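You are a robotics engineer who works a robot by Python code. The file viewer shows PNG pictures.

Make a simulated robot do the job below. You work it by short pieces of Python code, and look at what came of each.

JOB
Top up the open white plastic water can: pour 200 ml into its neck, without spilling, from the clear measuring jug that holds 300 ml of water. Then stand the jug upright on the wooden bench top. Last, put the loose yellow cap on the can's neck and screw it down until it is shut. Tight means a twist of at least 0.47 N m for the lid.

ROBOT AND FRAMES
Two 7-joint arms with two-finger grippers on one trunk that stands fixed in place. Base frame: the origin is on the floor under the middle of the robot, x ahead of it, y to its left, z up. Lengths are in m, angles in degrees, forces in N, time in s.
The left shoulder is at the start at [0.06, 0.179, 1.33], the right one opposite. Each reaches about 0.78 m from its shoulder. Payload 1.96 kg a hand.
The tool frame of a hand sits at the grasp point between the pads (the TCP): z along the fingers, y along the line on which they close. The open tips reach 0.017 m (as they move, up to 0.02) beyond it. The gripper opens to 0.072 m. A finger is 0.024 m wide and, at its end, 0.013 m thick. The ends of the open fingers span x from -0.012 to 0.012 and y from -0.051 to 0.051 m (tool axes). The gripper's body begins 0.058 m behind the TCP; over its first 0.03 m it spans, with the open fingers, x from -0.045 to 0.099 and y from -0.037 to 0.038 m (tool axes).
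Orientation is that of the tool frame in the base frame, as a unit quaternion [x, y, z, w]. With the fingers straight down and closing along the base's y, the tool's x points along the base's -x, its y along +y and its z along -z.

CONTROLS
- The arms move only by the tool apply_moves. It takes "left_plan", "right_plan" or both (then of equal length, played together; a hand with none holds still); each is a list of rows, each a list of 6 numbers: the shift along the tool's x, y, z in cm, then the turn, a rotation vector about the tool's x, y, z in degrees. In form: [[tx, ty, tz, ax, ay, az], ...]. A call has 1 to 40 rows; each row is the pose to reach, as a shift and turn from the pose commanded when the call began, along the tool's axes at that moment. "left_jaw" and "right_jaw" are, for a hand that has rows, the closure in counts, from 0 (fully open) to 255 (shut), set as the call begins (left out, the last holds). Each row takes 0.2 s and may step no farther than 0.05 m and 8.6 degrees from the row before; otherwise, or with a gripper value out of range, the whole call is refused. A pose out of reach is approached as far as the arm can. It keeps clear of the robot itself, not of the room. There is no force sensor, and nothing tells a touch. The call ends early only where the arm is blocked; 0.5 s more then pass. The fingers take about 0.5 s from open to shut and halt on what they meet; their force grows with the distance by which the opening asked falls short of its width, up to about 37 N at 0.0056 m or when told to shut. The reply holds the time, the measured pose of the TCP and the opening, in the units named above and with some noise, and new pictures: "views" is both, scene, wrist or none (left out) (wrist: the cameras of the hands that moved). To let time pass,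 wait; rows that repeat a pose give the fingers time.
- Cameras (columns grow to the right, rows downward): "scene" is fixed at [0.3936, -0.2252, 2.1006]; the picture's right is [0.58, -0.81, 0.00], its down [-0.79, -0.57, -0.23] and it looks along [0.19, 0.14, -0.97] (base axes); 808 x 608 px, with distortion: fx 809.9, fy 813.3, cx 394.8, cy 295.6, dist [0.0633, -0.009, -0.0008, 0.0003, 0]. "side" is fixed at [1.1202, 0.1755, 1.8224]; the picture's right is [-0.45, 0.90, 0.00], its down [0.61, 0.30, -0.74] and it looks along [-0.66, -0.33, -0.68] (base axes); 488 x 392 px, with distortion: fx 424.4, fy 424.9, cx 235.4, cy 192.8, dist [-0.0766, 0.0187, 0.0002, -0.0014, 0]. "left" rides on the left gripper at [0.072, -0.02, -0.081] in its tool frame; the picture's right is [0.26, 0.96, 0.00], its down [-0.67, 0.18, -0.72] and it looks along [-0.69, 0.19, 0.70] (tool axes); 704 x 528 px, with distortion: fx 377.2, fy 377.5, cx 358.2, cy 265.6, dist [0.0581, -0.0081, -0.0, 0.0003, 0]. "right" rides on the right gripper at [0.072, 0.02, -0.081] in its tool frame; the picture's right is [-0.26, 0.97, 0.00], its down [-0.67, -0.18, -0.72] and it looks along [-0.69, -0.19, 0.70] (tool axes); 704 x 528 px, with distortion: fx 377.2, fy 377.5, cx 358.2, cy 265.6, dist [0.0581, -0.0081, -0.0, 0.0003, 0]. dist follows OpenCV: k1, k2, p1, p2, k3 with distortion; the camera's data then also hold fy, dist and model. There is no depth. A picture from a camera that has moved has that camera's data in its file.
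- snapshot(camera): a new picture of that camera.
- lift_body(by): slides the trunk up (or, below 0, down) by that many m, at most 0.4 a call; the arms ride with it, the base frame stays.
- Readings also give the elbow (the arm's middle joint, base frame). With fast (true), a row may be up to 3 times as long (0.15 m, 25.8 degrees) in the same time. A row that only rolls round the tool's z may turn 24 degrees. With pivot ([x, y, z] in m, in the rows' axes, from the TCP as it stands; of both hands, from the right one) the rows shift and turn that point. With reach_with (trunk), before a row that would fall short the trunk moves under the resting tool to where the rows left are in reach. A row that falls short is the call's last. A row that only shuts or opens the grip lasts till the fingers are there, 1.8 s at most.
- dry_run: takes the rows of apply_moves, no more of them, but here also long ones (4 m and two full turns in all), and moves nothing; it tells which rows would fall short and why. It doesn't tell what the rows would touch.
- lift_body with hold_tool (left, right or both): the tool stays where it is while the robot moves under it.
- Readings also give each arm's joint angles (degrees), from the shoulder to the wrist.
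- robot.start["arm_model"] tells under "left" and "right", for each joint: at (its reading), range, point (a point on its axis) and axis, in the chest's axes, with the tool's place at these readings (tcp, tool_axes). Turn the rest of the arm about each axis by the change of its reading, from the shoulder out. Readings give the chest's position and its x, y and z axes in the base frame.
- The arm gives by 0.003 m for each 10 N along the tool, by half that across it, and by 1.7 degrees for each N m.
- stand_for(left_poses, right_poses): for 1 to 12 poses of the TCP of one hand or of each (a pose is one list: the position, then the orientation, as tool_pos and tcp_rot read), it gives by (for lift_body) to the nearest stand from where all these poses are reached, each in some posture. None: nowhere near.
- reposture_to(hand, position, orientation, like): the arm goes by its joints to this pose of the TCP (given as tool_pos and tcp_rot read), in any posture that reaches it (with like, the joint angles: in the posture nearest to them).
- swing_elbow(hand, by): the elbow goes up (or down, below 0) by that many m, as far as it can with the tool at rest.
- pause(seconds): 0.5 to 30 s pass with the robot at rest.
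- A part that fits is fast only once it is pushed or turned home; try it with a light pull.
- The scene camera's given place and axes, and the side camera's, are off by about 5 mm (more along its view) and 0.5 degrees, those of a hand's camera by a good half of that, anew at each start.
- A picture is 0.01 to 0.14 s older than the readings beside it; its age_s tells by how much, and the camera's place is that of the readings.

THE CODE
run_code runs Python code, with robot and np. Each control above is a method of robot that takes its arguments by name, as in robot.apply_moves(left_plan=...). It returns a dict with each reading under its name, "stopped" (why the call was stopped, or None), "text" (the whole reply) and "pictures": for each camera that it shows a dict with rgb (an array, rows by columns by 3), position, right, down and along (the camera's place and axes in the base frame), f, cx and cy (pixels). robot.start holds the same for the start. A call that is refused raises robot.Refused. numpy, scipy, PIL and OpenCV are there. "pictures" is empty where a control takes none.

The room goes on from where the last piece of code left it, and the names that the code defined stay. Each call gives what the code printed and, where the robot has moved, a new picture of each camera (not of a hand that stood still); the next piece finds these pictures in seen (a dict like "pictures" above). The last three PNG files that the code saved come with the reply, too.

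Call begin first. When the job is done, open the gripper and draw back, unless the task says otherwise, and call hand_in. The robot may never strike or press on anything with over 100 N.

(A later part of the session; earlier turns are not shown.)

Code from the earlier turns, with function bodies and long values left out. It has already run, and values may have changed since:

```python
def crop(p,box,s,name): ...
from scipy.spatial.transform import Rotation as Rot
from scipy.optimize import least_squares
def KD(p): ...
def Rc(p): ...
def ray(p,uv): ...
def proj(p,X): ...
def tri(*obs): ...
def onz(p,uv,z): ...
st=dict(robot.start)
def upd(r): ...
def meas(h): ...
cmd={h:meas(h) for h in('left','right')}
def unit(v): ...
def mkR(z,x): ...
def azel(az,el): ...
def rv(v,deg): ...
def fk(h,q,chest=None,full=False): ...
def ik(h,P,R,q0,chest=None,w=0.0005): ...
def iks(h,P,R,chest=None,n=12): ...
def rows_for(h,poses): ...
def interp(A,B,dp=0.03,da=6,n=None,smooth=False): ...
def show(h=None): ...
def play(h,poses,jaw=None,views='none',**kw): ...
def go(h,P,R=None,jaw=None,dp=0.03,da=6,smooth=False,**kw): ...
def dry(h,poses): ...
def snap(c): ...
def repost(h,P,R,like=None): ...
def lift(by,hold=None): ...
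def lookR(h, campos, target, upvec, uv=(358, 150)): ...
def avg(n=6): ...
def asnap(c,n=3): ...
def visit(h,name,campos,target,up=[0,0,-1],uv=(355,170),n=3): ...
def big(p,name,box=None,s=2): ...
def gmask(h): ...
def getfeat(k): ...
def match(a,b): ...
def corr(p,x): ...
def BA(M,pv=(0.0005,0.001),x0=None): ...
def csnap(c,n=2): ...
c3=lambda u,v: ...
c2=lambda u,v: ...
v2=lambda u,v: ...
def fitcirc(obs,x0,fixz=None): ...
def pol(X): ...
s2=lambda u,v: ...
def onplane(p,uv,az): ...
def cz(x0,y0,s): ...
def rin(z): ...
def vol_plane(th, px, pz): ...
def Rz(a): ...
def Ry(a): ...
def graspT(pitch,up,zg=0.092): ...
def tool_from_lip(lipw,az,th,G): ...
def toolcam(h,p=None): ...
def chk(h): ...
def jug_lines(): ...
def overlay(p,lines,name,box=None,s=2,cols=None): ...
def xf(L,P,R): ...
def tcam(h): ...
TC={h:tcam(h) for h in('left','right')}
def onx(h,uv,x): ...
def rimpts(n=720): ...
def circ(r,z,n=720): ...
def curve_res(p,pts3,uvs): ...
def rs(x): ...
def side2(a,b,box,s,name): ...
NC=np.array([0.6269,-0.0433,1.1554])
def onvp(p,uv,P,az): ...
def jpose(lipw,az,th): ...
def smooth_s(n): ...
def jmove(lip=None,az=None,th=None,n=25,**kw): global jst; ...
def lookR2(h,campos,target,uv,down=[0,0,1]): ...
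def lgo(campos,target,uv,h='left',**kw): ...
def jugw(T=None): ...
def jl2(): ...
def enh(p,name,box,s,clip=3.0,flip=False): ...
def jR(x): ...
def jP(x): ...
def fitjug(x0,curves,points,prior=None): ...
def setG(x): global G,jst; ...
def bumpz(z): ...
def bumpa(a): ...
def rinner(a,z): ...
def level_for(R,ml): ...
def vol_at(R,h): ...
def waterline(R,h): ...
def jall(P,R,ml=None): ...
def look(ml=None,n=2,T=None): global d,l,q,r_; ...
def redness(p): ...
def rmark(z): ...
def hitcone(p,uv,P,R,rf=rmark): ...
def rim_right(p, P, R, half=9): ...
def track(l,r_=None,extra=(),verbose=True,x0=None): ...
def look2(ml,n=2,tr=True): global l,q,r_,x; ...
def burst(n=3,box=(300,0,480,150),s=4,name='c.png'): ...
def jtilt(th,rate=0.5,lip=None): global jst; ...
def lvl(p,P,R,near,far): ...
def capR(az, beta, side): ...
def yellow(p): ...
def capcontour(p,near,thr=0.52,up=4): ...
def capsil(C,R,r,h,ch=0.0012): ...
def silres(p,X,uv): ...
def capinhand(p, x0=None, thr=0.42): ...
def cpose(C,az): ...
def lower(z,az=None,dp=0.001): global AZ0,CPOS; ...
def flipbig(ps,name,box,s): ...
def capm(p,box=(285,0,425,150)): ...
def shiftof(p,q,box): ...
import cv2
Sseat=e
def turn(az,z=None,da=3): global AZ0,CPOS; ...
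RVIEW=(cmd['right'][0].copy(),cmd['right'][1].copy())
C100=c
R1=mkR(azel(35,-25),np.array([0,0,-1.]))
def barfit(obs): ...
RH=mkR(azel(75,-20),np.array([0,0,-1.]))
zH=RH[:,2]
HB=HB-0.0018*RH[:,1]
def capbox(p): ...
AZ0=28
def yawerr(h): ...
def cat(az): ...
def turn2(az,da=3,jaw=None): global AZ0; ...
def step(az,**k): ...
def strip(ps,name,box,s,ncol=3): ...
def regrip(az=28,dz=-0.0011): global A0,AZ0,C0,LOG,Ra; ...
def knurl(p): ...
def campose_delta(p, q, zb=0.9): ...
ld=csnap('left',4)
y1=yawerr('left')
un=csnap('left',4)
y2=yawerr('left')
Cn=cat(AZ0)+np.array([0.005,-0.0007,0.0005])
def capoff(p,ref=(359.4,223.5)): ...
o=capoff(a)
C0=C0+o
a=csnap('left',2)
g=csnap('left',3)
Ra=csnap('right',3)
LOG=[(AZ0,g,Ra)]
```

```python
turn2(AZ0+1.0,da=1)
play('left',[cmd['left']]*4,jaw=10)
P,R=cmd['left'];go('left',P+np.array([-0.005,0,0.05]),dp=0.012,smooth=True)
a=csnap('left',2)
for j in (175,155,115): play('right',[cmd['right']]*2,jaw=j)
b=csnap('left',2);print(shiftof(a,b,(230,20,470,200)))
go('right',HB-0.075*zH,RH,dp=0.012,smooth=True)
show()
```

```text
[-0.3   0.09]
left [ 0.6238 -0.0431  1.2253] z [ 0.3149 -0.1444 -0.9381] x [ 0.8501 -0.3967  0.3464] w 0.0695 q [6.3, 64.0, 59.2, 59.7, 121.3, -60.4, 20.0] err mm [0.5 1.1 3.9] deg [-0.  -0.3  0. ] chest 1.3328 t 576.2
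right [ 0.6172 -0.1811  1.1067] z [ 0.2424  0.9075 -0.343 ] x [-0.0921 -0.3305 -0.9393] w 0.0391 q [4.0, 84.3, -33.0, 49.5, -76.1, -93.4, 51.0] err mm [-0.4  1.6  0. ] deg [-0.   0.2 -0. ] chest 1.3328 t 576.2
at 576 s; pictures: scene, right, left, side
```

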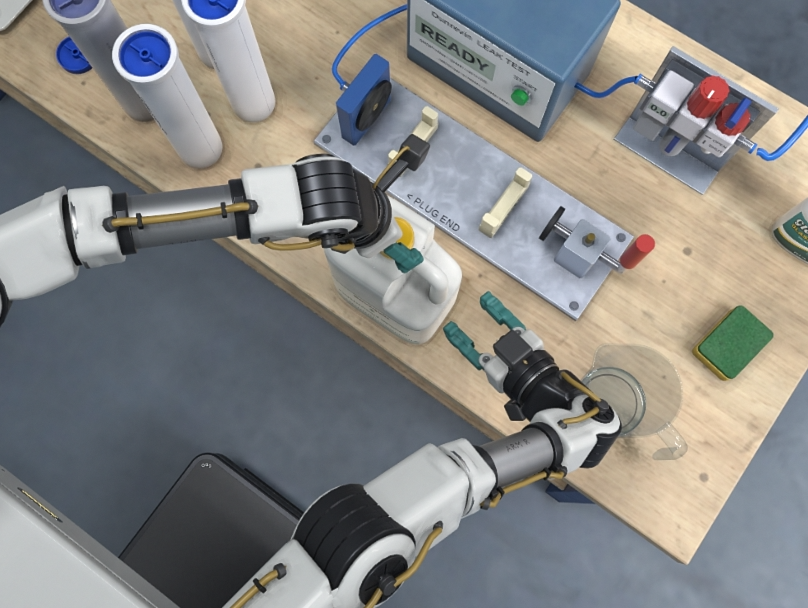

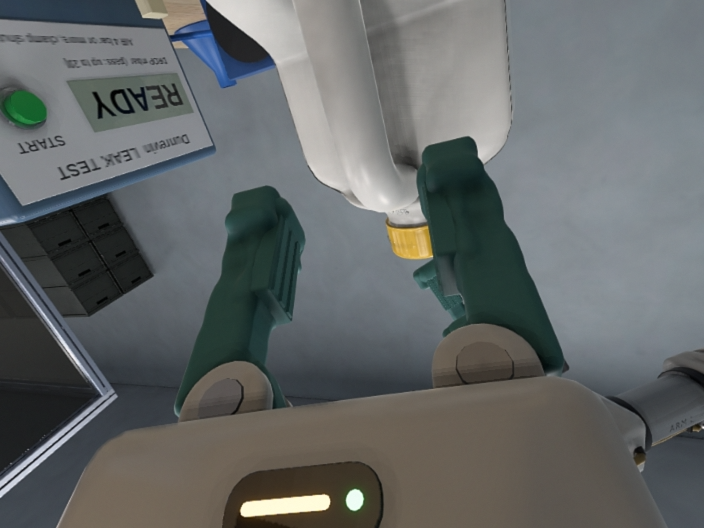

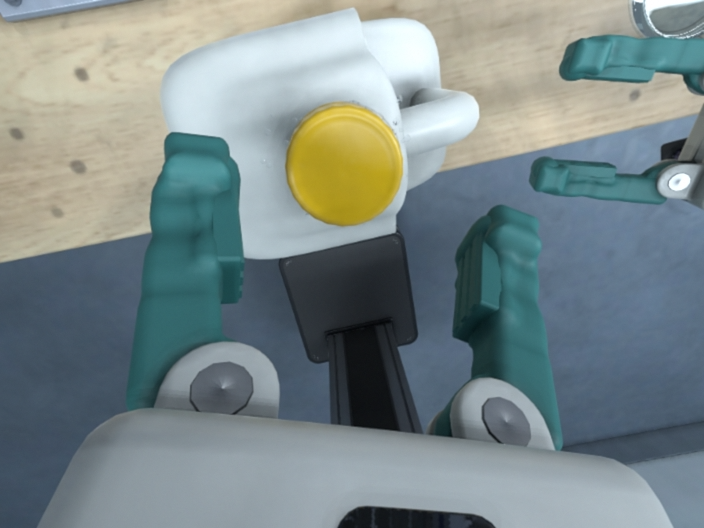

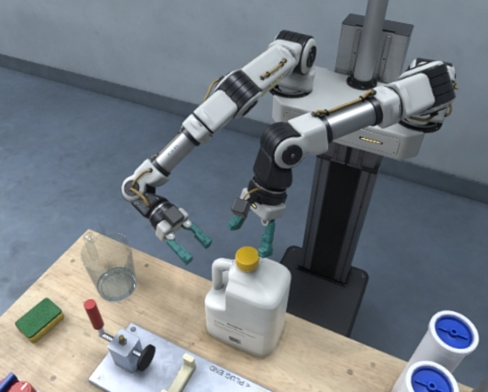

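```python
P,R=cmd['left']
path=interp(cmd['left'],(P+np.array([-0.03,0.02,0.04]),R),0.02,5)
path+=interp(path[-1],(np.array([0.46,0.13,1.27]),cpose(NC,-10)[1]),0.025,5)
r=dry('left',path)
if 'every row' in r['text']: play('left',path,jaw=0)
path=interp(cmd['right'],(np.array([0.51,-0.18,1.16]),R1),0.02,5,smooth=True)
path+=interp(path[-1],RVIEW,0.025,6,smooth=True)
r=dry('right',path)
if 'every row' in r['text']:
    play('right',path,jaw=255)
    F=csnap('right',4);print(capm(Sseat),capm(C100),capm(F))
    flipbig([Sseat,C100,F],'r.png',(265,0,435,130),3.3)
show()
```

```text
every row is in reach
every row is in reach
[ 46.   102.99 310.89 391.67] [ 43.65 102.01 311.81 394.2 ] [ 39.27  98.06 304.9  387.8 ]
left [0.46   0.1339 1.2712] z [ 0.3382 -0.0639 -0.9389] x [ 0.924  -0.1666  0.3441] w 0.0695 q [68.0, 26.0, 83.9, 119.4, 140.0, -42.5, 26.9] err mm [0.  3.9 1.2] deg [-0.2 -0.1 -0.3] chest 1.3318 t 584.5
right [ 0.5103 -0.0582  1.2181] z [ 0.8916  0.1307 -0.4336] x [-0.3739 -0.3277 -0.8676] w 0.0002 q [-57.3, 27.9, -40.0, 133.3, 5.0, -37.5, 1.5] err mm [-0.9  1.5  1.2] deg [-0.1  0.1  0.1] chest 1.3318 t 584.5
at 585 s; pictures: scene, right, left, side, r.png
```

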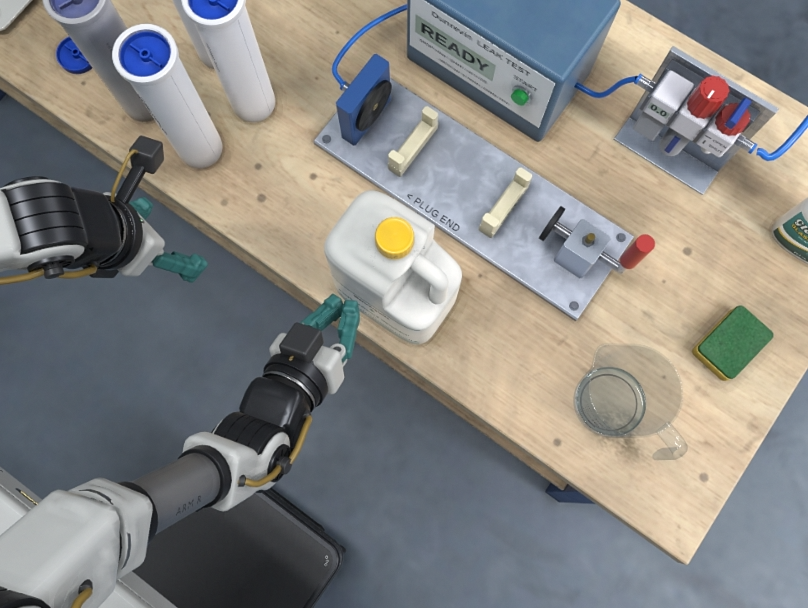

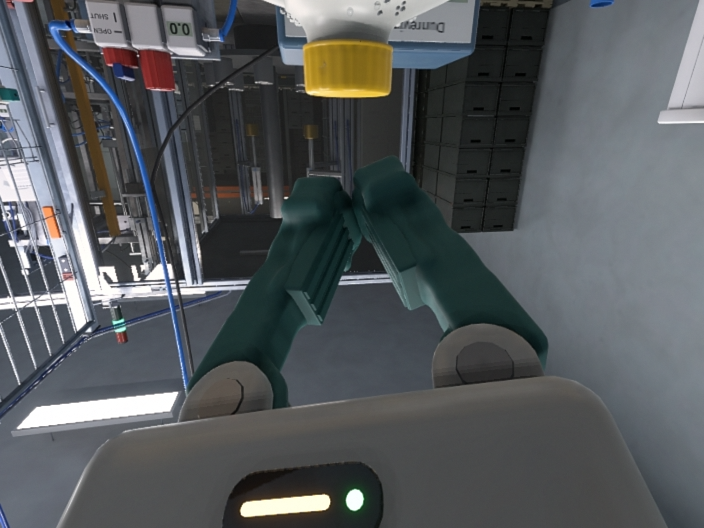

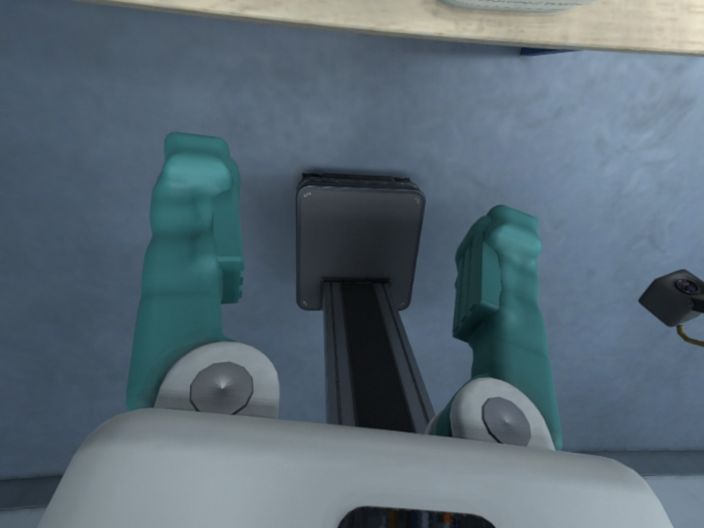

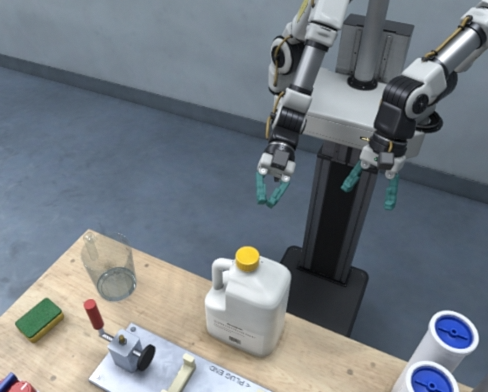

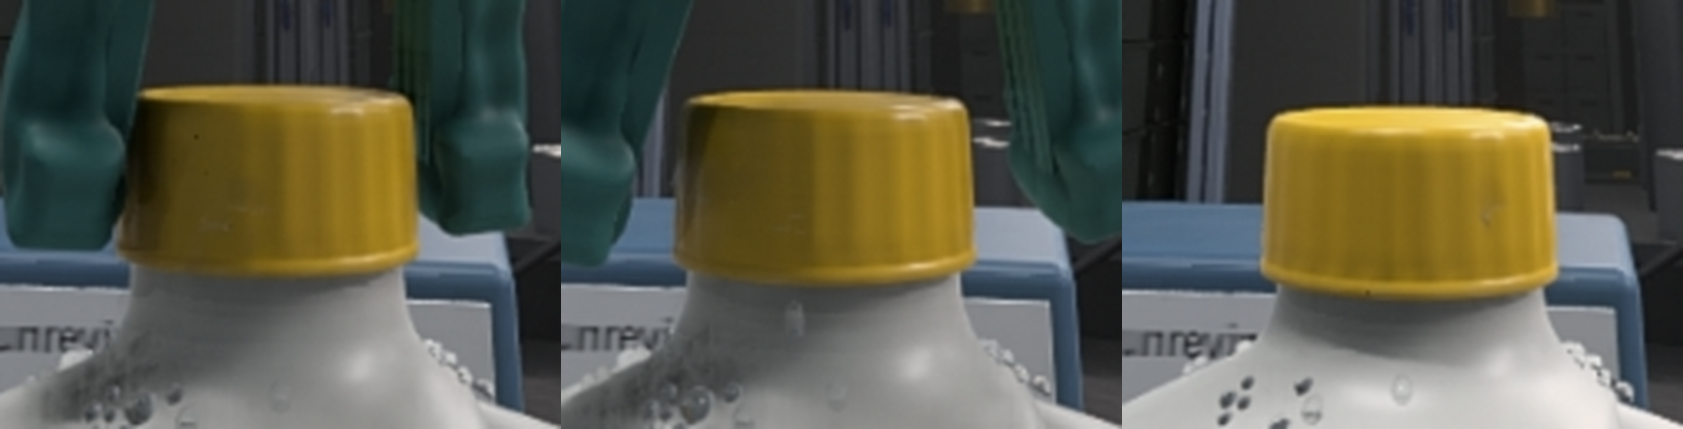

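```python
path=interp(cmd['right'],(np.array([0.45,-0.20,1.22]),R1),0.02,5,smooth=True)
r=dry('right',path)
if 'every row' in r['text']: play('right',path,jaw=0)
upd(robot.pause(seconds=3))
S=csnap('scene',3);D=csnap('side',3);S0=robot.start['pictures']['scene'];D0=robot.start['pictures']['side']
strip([S0,S],'a.png',(0,0,808,608),1.1,2)
strip([D0,D],'b.png',(0,200,488,392),3,1)
big(S,'c.png',(290,160,720,500),3)
show()
```

```text
every row is in reach
left [0.4604 0.1334 1.2711] z [ 0.3382 -0.0639 -0.9389] x [ 0.924  -0.1666  0.3441] w 0.0695 q [67.9, 26.0, 83.9, 119.4, 140.0, -42.4, 26.9] err mm [0.4 3.4 1.1] deg [-0.2 -0.1 -0.3] chest 1.3328 t 591.0
right [ 0.4491 -0.1985  1.2204] z [ 0.7416  0.517  -0.4275] x [-0.3522 -0.2422 -0.904 ] w 0.072 q [-20.0, 26.7, -46.4, 138.3, -66.1, -71.0, 30.9] err mm [-0.9  1.5  0.4] deg [-0.1  0.3 -0.2] chest 1.3328 t 591.0
at 591 s; pictures: scene, right, side, a.png, b.png, c.png
```

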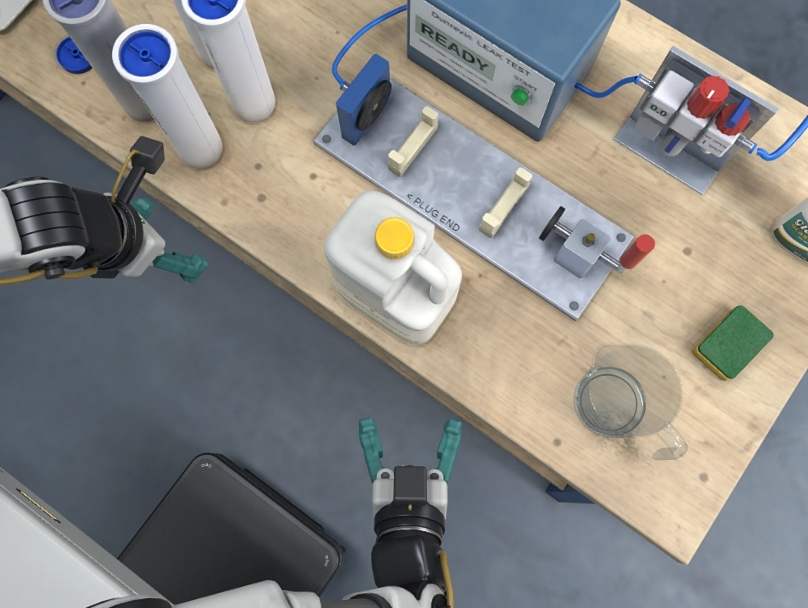

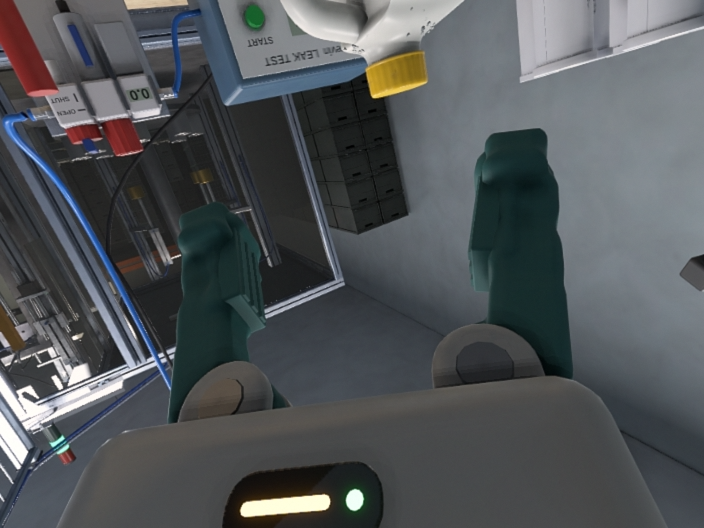

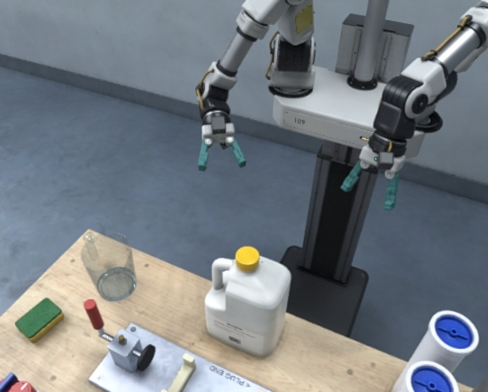

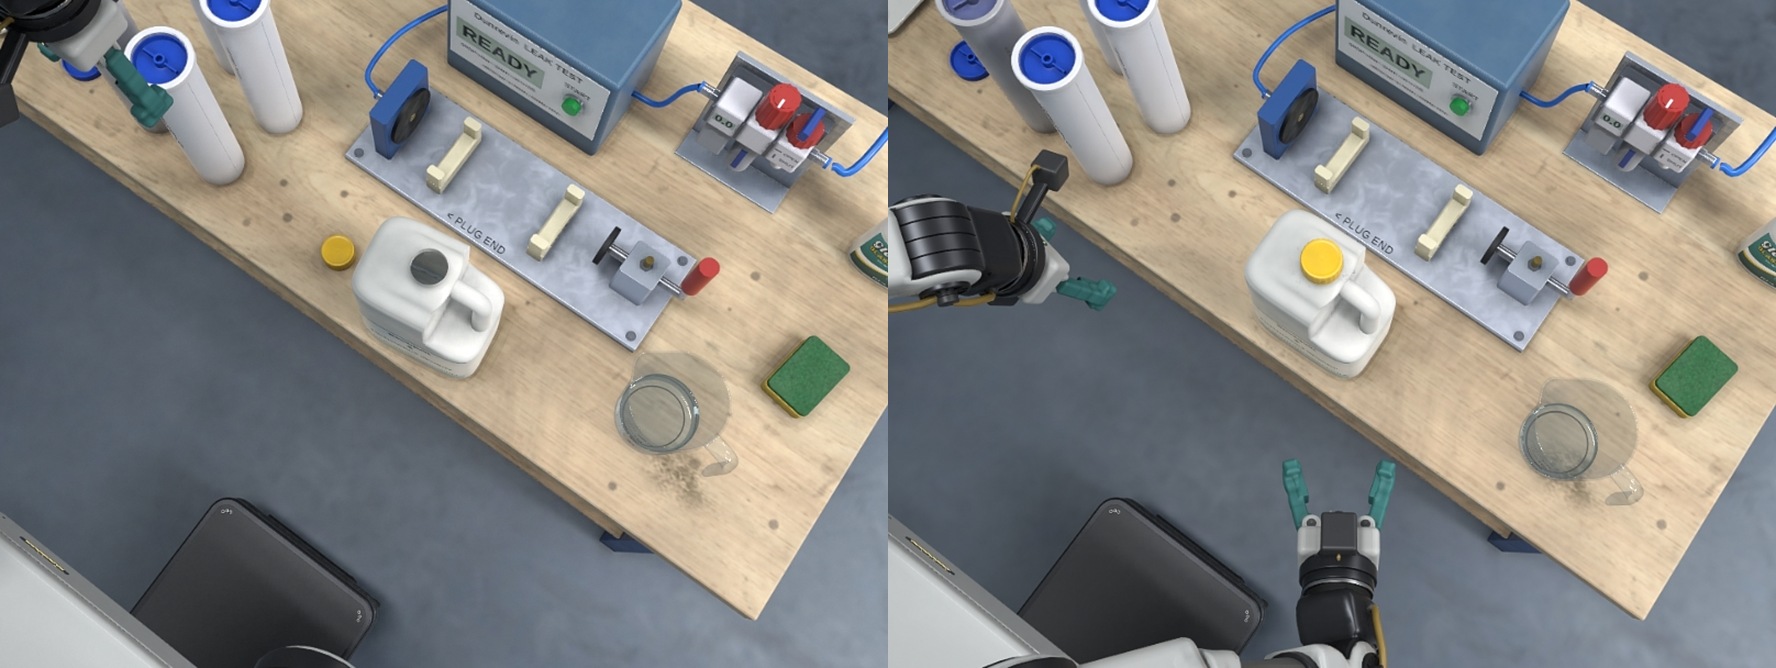

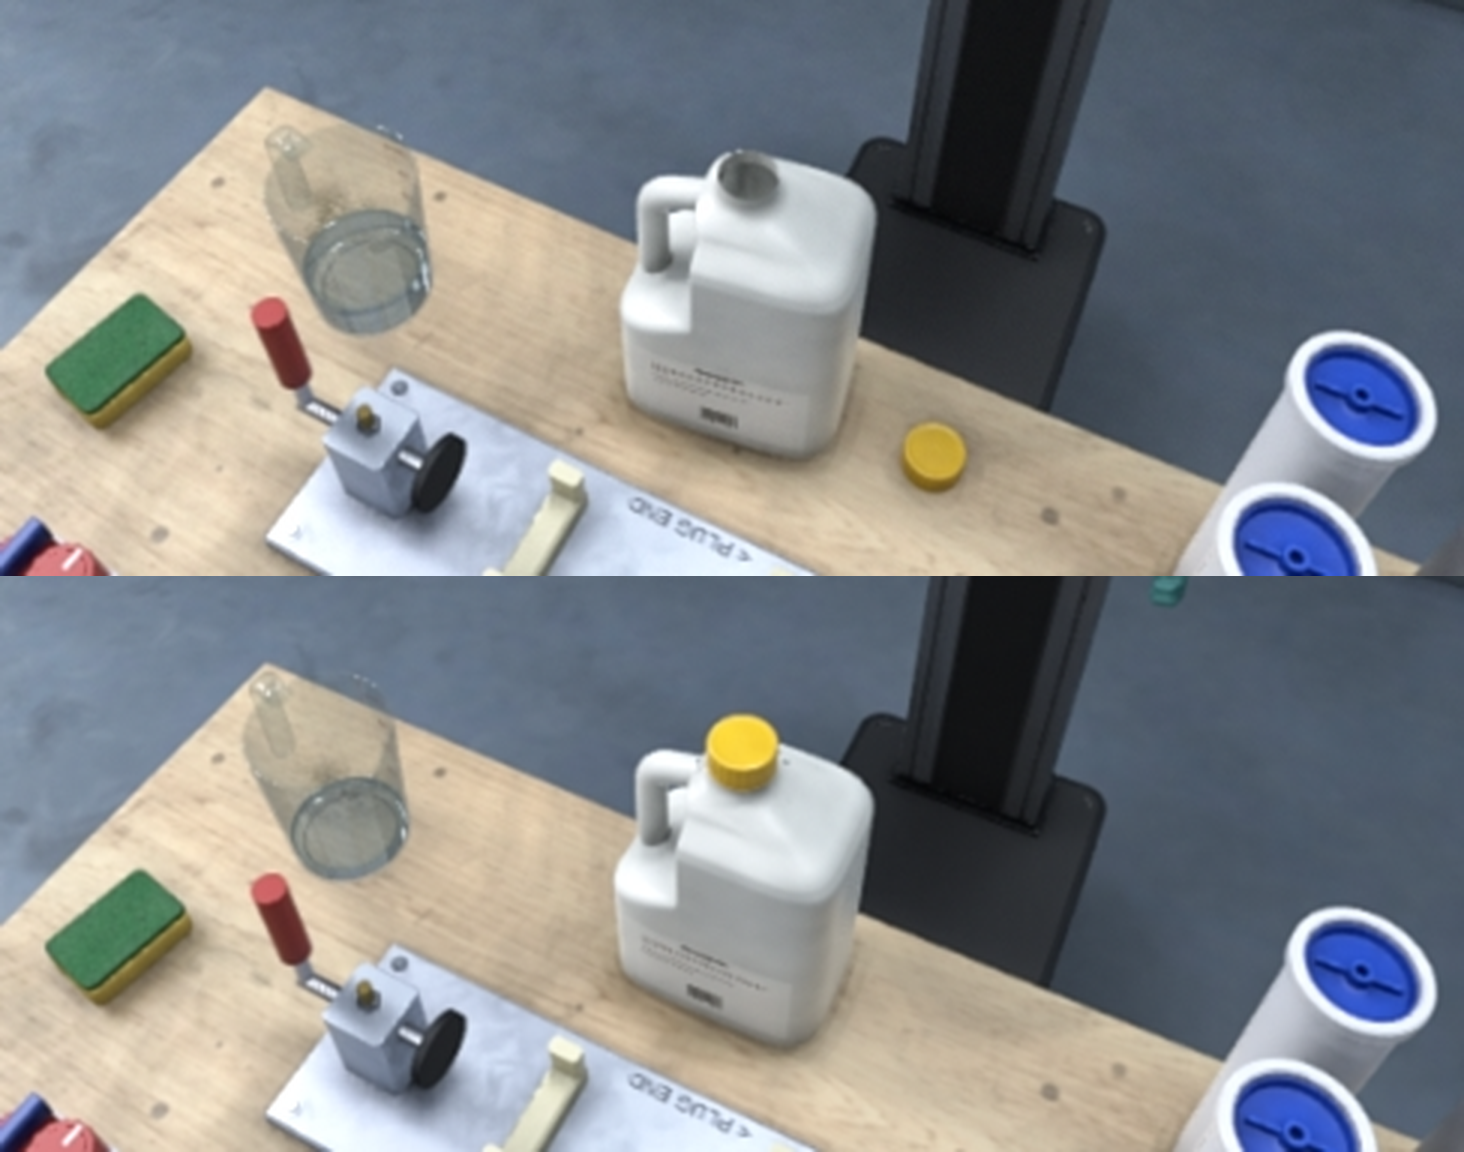

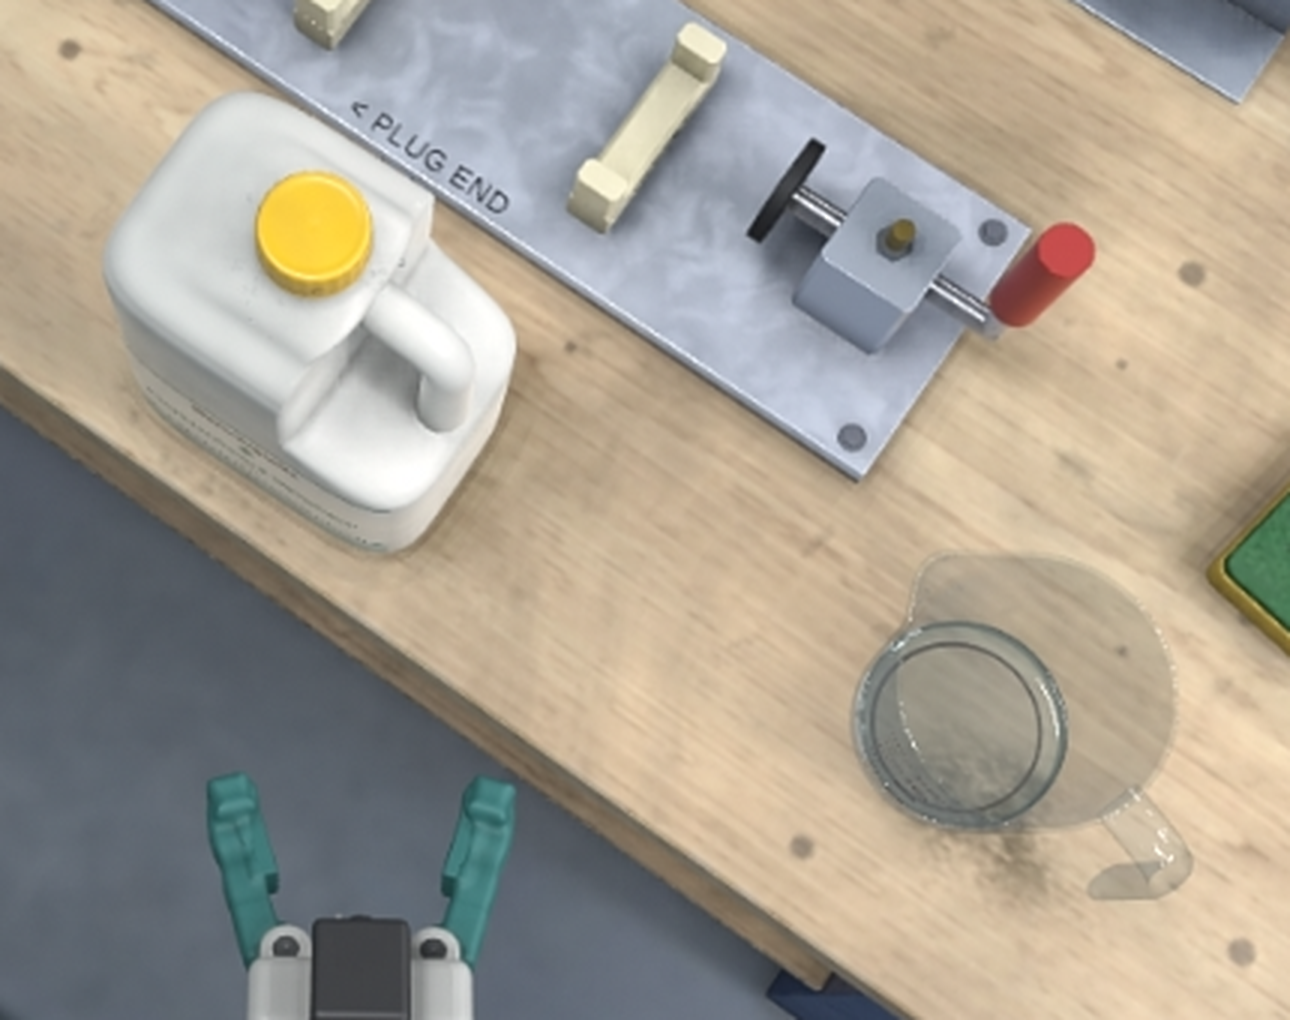

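Request:
hand_in()

```text
Handed in.
```

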